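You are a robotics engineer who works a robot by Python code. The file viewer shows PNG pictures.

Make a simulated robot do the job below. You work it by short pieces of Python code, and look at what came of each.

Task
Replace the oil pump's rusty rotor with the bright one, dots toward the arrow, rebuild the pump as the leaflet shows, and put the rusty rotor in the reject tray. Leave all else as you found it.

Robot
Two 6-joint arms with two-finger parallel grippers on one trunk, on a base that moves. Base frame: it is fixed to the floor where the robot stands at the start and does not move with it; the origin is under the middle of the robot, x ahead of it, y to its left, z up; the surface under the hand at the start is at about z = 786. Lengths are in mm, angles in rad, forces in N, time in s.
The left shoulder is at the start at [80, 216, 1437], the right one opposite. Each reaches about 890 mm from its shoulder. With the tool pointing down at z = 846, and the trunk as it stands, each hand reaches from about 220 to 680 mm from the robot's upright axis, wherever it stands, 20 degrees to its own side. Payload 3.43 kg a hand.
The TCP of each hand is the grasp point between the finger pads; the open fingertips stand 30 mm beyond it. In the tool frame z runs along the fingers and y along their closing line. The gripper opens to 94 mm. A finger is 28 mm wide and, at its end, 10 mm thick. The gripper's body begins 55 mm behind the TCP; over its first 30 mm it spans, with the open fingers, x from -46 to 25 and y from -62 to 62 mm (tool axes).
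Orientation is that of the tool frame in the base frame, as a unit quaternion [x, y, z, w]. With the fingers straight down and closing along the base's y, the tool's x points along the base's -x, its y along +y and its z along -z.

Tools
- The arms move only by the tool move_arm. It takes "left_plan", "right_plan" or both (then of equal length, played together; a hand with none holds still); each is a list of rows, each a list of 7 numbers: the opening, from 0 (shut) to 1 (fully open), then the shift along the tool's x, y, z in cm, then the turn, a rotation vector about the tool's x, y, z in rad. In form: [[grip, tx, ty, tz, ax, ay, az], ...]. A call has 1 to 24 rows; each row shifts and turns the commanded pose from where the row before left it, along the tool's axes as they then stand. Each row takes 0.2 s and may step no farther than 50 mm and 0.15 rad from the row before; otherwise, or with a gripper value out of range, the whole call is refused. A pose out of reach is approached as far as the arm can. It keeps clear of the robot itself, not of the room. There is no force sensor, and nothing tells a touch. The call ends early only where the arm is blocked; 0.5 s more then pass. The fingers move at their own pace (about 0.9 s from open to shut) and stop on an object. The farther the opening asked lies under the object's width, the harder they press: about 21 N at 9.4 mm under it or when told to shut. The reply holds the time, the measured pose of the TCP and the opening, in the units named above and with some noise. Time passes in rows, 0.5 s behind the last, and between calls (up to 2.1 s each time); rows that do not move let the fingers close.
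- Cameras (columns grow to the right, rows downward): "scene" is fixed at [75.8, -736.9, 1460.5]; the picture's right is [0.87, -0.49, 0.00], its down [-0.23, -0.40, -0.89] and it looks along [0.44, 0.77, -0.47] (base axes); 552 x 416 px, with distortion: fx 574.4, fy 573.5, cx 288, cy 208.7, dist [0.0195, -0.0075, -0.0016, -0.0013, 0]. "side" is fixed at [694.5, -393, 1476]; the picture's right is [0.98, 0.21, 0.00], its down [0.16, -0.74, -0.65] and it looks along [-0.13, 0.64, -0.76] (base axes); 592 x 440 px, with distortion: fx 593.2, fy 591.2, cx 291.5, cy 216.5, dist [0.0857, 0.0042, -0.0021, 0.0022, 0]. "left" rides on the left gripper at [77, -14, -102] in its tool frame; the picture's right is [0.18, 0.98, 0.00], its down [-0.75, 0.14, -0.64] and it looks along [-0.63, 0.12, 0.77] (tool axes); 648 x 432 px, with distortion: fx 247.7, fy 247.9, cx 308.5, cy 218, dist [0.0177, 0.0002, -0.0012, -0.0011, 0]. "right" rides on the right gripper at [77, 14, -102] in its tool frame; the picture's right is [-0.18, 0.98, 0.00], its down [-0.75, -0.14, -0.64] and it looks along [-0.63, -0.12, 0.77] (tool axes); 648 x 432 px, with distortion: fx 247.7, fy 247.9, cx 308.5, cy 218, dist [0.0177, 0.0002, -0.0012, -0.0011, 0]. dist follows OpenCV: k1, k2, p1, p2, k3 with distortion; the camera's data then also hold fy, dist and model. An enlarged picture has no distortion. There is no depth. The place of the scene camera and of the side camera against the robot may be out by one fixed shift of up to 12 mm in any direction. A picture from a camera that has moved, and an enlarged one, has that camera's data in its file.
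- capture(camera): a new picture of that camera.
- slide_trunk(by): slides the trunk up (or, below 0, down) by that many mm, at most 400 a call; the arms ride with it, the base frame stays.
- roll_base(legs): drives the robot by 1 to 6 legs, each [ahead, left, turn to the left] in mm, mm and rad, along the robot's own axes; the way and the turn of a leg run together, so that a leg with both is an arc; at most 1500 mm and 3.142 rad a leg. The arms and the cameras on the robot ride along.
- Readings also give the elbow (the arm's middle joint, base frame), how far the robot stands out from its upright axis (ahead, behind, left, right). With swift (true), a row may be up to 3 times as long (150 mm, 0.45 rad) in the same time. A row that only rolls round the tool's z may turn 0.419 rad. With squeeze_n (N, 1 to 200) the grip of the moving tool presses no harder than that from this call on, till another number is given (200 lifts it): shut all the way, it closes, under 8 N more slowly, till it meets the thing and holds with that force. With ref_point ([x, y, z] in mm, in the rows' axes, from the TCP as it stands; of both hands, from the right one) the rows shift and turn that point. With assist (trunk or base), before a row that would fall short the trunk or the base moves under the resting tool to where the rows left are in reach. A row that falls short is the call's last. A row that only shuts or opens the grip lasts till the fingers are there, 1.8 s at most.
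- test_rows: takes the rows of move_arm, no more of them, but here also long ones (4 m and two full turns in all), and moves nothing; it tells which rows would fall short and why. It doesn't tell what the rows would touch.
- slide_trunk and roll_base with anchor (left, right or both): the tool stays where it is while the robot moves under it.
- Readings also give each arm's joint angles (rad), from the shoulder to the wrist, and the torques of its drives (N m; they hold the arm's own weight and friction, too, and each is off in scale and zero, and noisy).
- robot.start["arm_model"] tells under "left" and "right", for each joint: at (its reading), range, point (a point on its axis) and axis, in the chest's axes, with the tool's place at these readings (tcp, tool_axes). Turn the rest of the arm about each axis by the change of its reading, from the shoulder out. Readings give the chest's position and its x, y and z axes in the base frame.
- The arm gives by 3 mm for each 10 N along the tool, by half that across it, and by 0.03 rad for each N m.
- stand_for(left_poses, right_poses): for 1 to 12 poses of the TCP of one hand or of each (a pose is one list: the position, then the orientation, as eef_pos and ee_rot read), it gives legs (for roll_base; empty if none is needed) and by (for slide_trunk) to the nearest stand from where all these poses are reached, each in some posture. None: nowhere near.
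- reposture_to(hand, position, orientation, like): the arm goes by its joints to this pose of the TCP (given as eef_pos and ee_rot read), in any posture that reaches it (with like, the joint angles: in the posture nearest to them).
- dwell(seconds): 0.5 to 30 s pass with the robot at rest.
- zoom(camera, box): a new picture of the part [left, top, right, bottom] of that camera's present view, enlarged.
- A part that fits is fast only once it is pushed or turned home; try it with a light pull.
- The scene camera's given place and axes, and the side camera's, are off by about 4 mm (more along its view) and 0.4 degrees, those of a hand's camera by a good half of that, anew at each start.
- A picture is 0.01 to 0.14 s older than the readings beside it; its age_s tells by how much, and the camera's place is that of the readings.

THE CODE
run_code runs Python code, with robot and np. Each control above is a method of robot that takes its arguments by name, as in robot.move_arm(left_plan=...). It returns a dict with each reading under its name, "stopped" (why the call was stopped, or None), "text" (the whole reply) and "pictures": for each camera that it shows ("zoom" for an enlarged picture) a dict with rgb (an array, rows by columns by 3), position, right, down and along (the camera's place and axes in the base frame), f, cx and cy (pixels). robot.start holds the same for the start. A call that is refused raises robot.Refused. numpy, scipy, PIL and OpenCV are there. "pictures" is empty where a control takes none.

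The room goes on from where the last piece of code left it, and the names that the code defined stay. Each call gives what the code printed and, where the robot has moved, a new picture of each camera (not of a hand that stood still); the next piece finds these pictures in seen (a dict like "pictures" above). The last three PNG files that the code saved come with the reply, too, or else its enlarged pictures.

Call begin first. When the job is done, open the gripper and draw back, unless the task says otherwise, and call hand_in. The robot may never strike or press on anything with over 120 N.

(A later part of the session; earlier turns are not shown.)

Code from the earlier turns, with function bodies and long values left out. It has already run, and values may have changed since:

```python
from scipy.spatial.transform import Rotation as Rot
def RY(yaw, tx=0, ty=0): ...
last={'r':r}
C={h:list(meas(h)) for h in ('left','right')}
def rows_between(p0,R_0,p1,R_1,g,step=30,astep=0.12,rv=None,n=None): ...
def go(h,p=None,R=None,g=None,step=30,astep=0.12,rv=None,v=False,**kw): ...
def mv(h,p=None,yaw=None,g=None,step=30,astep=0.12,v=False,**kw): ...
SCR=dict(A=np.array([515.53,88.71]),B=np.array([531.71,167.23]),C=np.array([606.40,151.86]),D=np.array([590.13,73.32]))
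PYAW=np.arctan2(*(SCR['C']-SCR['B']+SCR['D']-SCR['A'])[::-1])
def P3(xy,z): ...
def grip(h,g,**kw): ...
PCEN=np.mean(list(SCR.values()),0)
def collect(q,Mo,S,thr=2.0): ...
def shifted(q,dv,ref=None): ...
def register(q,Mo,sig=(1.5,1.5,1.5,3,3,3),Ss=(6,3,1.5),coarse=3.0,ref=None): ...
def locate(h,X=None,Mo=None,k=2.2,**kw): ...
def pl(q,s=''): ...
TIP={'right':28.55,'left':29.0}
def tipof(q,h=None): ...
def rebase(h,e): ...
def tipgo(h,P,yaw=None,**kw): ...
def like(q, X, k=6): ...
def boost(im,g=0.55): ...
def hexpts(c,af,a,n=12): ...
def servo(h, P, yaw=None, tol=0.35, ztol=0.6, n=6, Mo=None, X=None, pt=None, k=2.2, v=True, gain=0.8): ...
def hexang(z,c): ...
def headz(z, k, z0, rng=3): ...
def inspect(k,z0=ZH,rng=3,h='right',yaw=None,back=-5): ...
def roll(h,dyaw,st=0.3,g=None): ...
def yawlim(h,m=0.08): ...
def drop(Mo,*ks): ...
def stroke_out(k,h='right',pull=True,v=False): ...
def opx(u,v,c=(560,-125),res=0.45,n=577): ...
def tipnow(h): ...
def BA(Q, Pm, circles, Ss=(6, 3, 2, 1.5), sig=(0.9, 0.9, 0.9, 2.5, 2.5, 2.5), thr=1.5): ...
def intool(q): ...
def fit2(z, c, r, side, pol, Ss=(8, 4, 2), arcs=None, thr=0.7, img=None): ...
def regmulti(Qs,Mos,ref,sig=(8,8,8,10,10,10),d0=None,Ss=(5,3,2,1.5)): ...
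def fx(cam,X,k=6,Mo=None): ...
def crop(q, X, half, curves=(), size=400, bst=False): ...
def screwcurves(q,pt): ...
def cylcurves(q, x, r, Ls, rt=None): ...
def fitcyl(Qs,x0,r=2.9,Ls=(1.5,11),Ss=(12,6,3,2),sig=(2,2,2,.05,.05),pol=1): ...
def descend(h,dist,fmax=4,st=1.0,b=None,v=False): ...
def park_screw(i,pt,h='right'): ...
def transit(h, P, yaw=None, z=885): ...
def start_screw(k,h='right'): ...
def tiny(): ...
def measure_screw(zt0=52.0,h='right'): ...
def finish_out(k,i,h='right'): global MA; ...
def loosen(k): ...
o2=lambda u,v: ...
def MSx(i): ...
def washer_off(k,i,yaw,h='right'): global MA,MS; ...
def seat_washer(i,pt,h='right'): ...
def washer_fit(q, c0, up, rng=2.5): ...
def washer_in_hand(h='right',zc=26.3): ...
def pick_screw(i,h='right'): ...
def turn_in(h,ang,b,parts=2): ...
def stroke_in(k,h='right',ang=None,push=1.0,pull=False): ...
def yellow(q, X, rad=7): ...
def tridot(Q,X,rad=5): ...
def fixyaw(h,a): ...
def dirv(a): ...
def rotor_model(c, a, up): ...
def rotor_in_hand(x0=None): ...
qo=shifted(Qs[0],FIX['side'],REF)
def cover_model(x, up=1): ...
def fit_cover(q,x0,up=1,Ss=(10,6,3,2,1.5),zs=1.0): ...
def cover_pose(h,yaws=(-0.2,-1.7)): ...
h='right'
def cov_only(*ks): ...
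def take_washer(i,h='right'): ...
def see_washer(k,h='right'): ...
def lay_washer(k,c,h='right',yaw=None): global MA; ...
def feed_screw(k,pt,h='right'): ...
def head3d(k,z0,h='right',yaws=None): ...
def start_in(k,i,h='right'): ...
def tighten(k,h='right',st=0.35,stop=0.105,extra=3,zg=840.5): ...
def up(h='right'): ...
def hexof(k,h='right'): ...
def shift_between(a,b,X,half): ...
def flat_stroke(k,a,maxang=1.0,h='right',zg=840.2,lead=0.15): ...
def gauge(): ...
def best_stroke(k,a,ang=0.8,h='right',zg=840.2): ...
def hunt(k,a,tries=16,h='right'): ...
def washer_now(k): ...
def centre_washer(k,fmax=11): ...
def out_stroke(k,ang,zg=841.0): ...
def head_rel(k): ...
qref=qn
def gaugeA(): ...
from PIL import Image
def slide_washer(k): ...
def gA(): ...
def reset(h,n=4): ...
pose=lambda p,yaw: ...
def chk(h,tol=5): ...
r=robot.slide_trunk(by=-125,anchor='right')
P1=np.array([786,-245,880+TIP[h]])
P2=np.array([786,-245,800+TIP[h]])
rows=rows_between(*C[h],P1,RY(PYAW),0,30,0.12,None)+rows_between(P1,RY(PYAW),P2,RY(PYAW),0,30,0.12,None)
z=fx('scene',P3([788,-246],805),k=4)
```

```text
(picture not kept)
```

```python
tipgo(h,[786,-245,817],PYAW,step=5); chk(h)
d,w=descend(h,17,3.0,1.0,v=True); print(d,w.round(1),tipnow(h))
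z=fx('scene',P3([788,-246],800),k=4); Image.fromarray(z['rgb']).save('ru.png'); tiny()
```

```text
chk [ 788.2 -244.8  843.6] e [ 2.2  0.2 -1.9] a [ 2.  2. -3.]
    1.0 [ 0.19 -0.21  0.18  0.  ] [ 786.7 -245.4  841.9]
    2.0 [ 0.35 -0.19 -0.94  0.  ] [ 787.  -245.5  841.8]
    3.0 [ 0.24 -0.04 -0.07  0.01] [ 787.7 -246.6  841.1]
    4.0 [ 0.45 -0.03 -0.24 -0.01] [ 787.1 -246.3  840.2]
    5.0 [ 0.08 -0.08  0.45  0.  ] [ 787.  -246.5  838. ]
    6.0 [-0.28  0.07  0.23  0.02] [ 787.1 -246.6  838.4]
    7.0 [ 0.54 -0.06 -1.    0.04] [ 786.3 -246.1  837.4]
    8.0 [ 0.1  -0.02 -0.32 -0.  ] [ 785.9 -246.9  837.1]
    9.0 [ 0.16 -0.15  0.13  0.  ] [ 787.2 -246.1  835.9]
    10.0 [ 0.46 -0.14 -1.23 -0.01] [ 787.5 -246.2  835.8]
    11.0 [ 1.21 -0.52 -3.29 -0.02] [ 787.1 -245.9  834.6]
11.0 [ 1.2 -0.5 -3.3 -0. ] [ 786. -245.  806.]
at 3411 s; pictures: scene, right, side, ru.png, t.png
```

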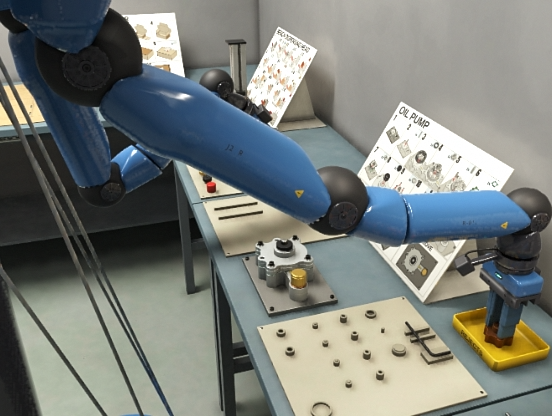

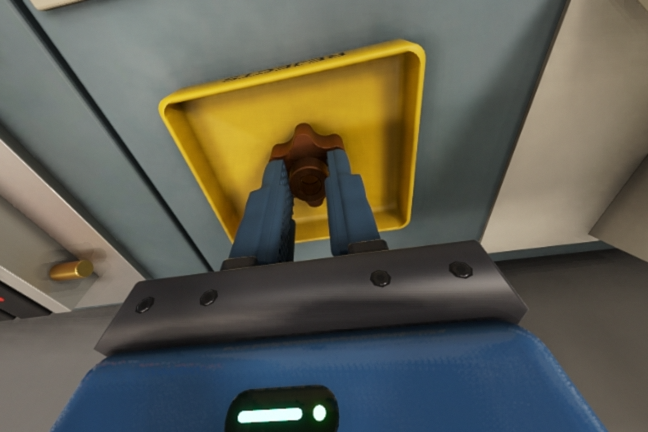

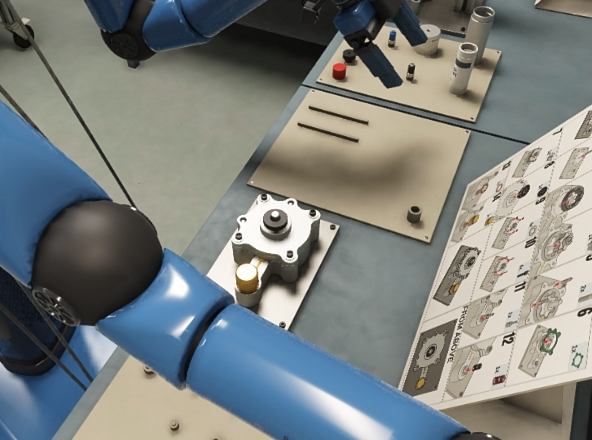

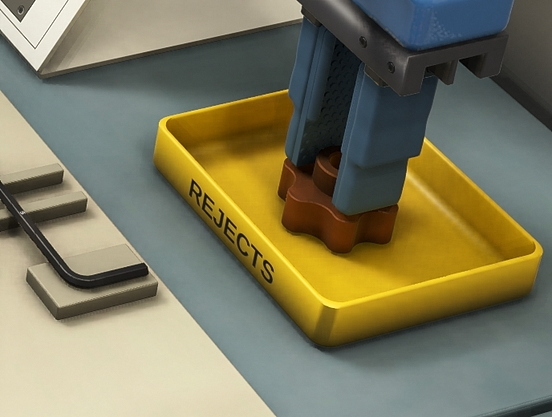

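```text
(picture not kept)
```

```python
grip(h,38/94); mv(h,C[h][0]+[0,0,15],step=5); tipgo(h,[786,-245,875],PYAW,step=20); chk(h)
tipgo(h,[740,-240,880],PYAW,step=20); chk(h)
r=robot.slide_trunk(by=125); last['r']=r; print(r['stopped'],r['chest position'],r['right_eef_pos'],r['left_eef_pos'])
r=robot.roll_base(legs=[[-65,0,0]]); last['r']=r; print(r['stopped'],r['robot x, y, heading'],r['right_eef_pos'],r['left_eef_pos'])
reset(h); reset('left',1)
z=fx('scene',P3([788,-246],800),k=4); Image.fromarray(z['rgb']).save('ru.png'); tiny()
```

```text
chk [ 787.5 -245.7  903.3] e [ 1.5 -0.7 -0.2] a [ 2. -0. -5.]
chk [ 740.6 -239.9  908.1] e [ 0.6  0.1 -0.4] a [ 2. -0. -3.]
None [127.0, 148.9, 1433.5] [742.7, -240.0, 1032.6] [686.7, 400.5, 1078.4]
None [63.1, 148.3, -0.001] [672.6, -239.4, 1035.5] [617.2, 400.4, 1081.3]
reset [ 675.3 -239.7 1033.3] [0.1 1.  7.3]
reset [ 620.   400.2 1079. ] [-272.7 -646.5   -3.4]
at 3422 s; pictures: scene, right, left, side, ru.png, t.png
```

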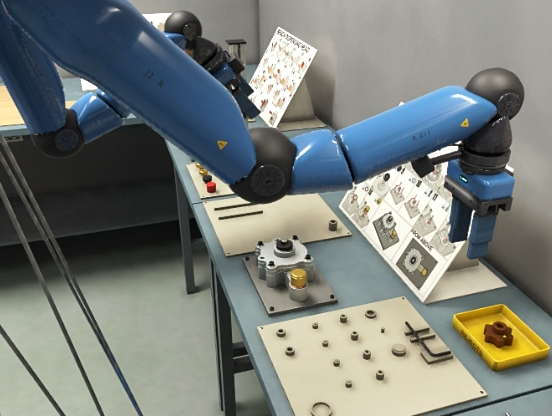

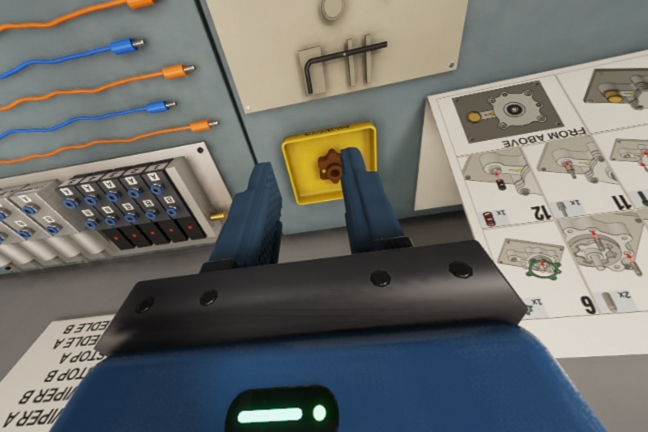

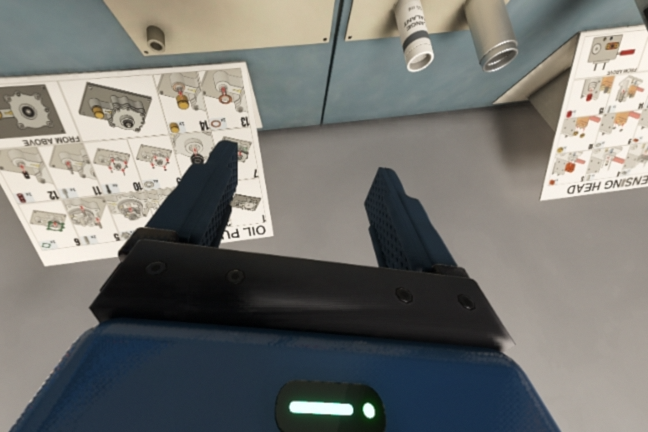

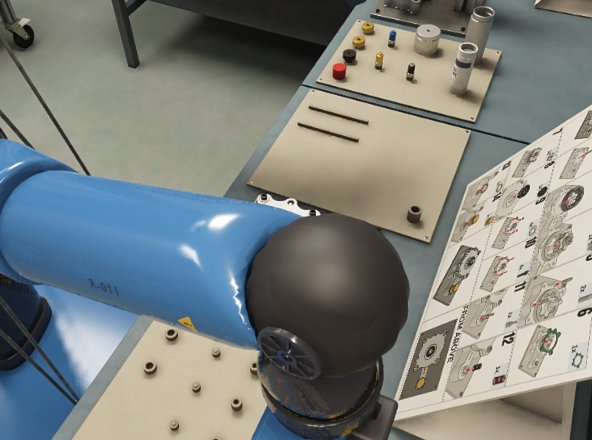

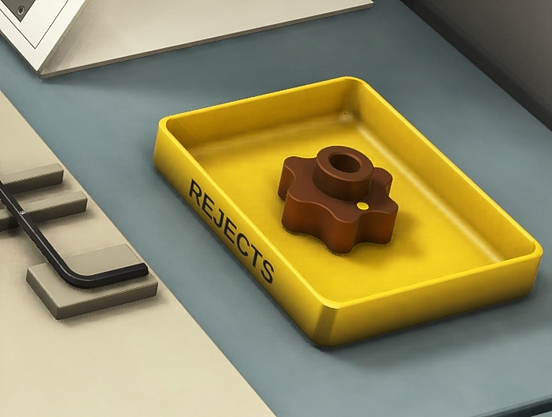

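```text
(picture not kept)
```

```python
RR=Rot.from_rotvec([0,-0.7,0])*RY(0.0)
rows=rows_between(*C[h],np.array([580,-260,1090.]),RR,1.0,30,0.12,None)
t=robot.test_rows(right_plan=rows); print(t['text'])
if 'every row' in t['text']:
    go(h,np.array([580,-260,1090.]),RR,g=1.0); chk(h,8)
grip('left',1.0)
r=robot.roll_base(legs=[[-63,0,0]]); last['r']=r; print(r['stopped'],r['robot x, y, heading'],r['right_eef_pos'],r['left_eef_pos'],r['left_grip_width'],r['right_grip_width'])
robot.dwell(seconds=2)
a=[np.hstack([robot.start['pictures'][c]['rgb'],robot.capture(camera=c)['pictures'][c]['rgb']]) for c in ('scene','side')]
Image.fromarray(a[0]).save('c1.png'); Image.fromarray(a[1]).save('c2.png')
z=fx('side',P3(PCEN,830),k=4); Image.fromarray(np.hstack([qo['rgb'],z['rgb']])).save('c3.png')
print({k:round(float(shift_between(qref,z,P3(SCR[k],845.5),4.0)[1]/0.68),2) for k in 'ABCD'})
```

```text
every row is in reach
chk [ 579.3 -260.9 1090.2] e [-0.7 -0.9  0.2] a [ 1. -0.  3.]
None [-2.1, 149.3, -0.005] [512.6, -259.7, 1091.9] [554.0, 402.1, 1081.2] 94.0 93.7
{'A': 0.07, 'B': 0.25, 'C': 0.24, 'D': 0.07}
at 3428 s; pictures: scene, right, left, side, c1.png, c2.png, c3.png
```

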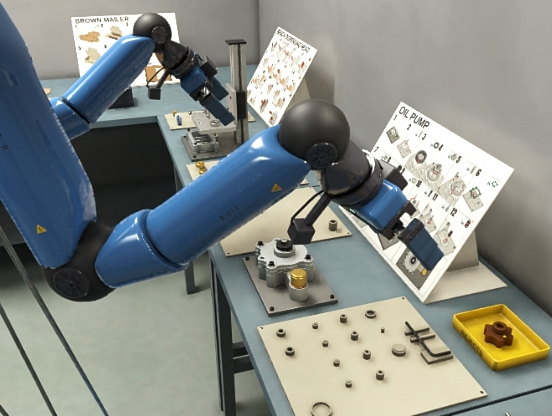

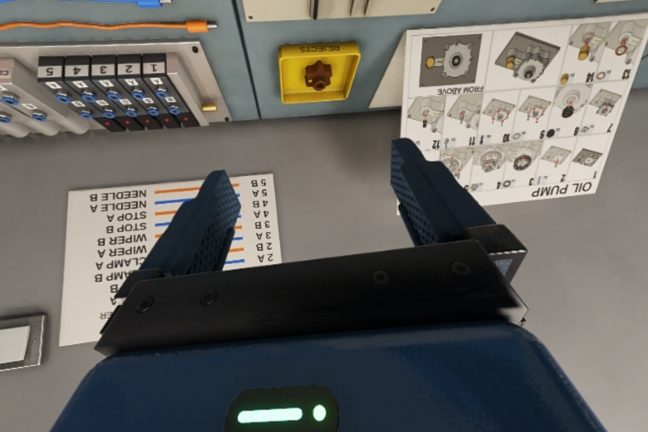

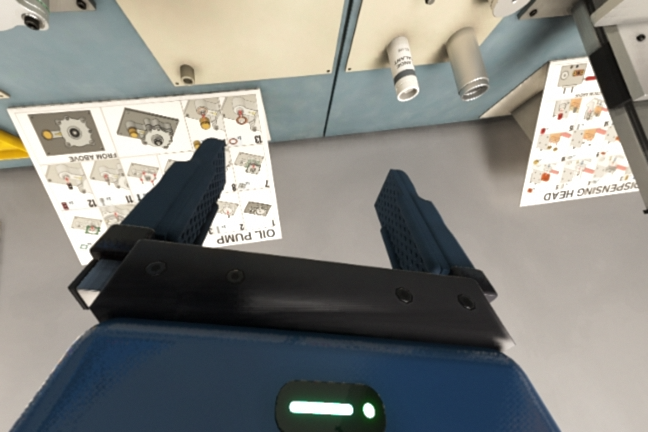

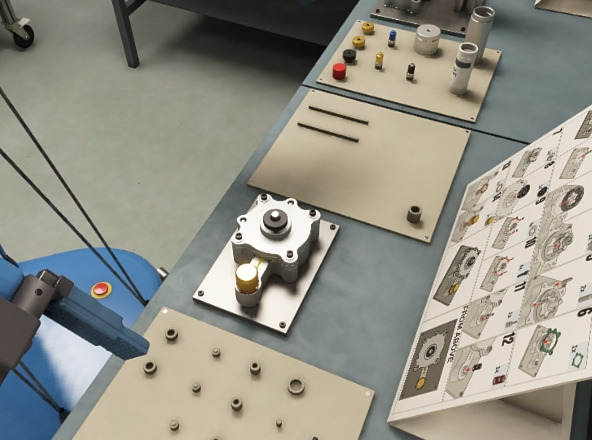

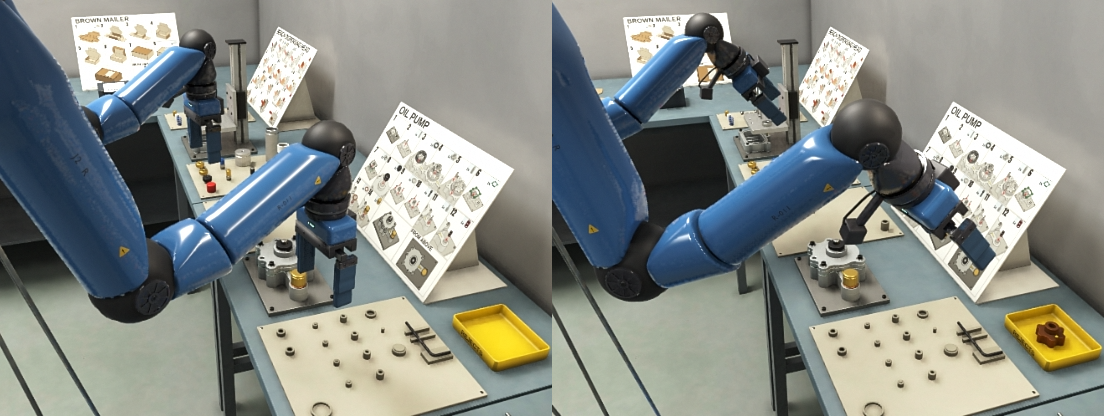

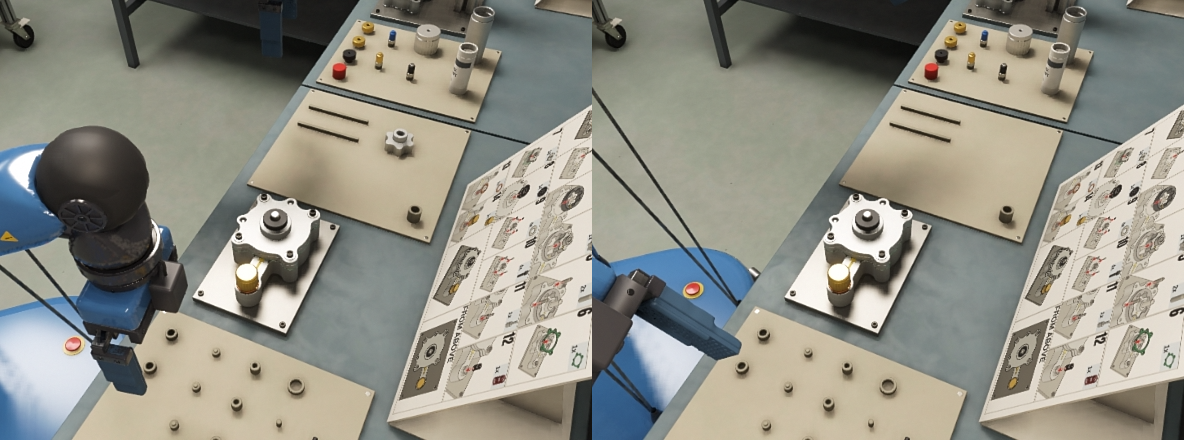

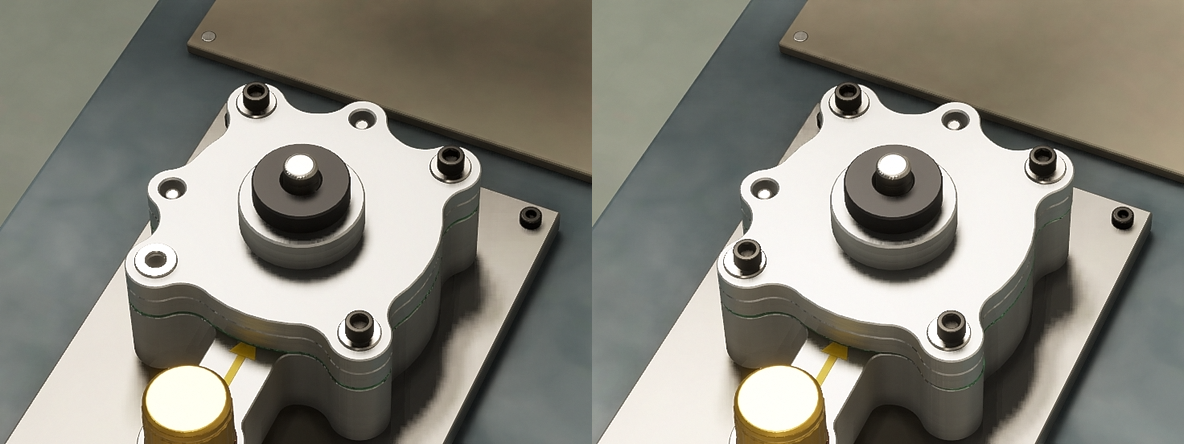

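Request:
hand_in()

```text
Handed in.
```

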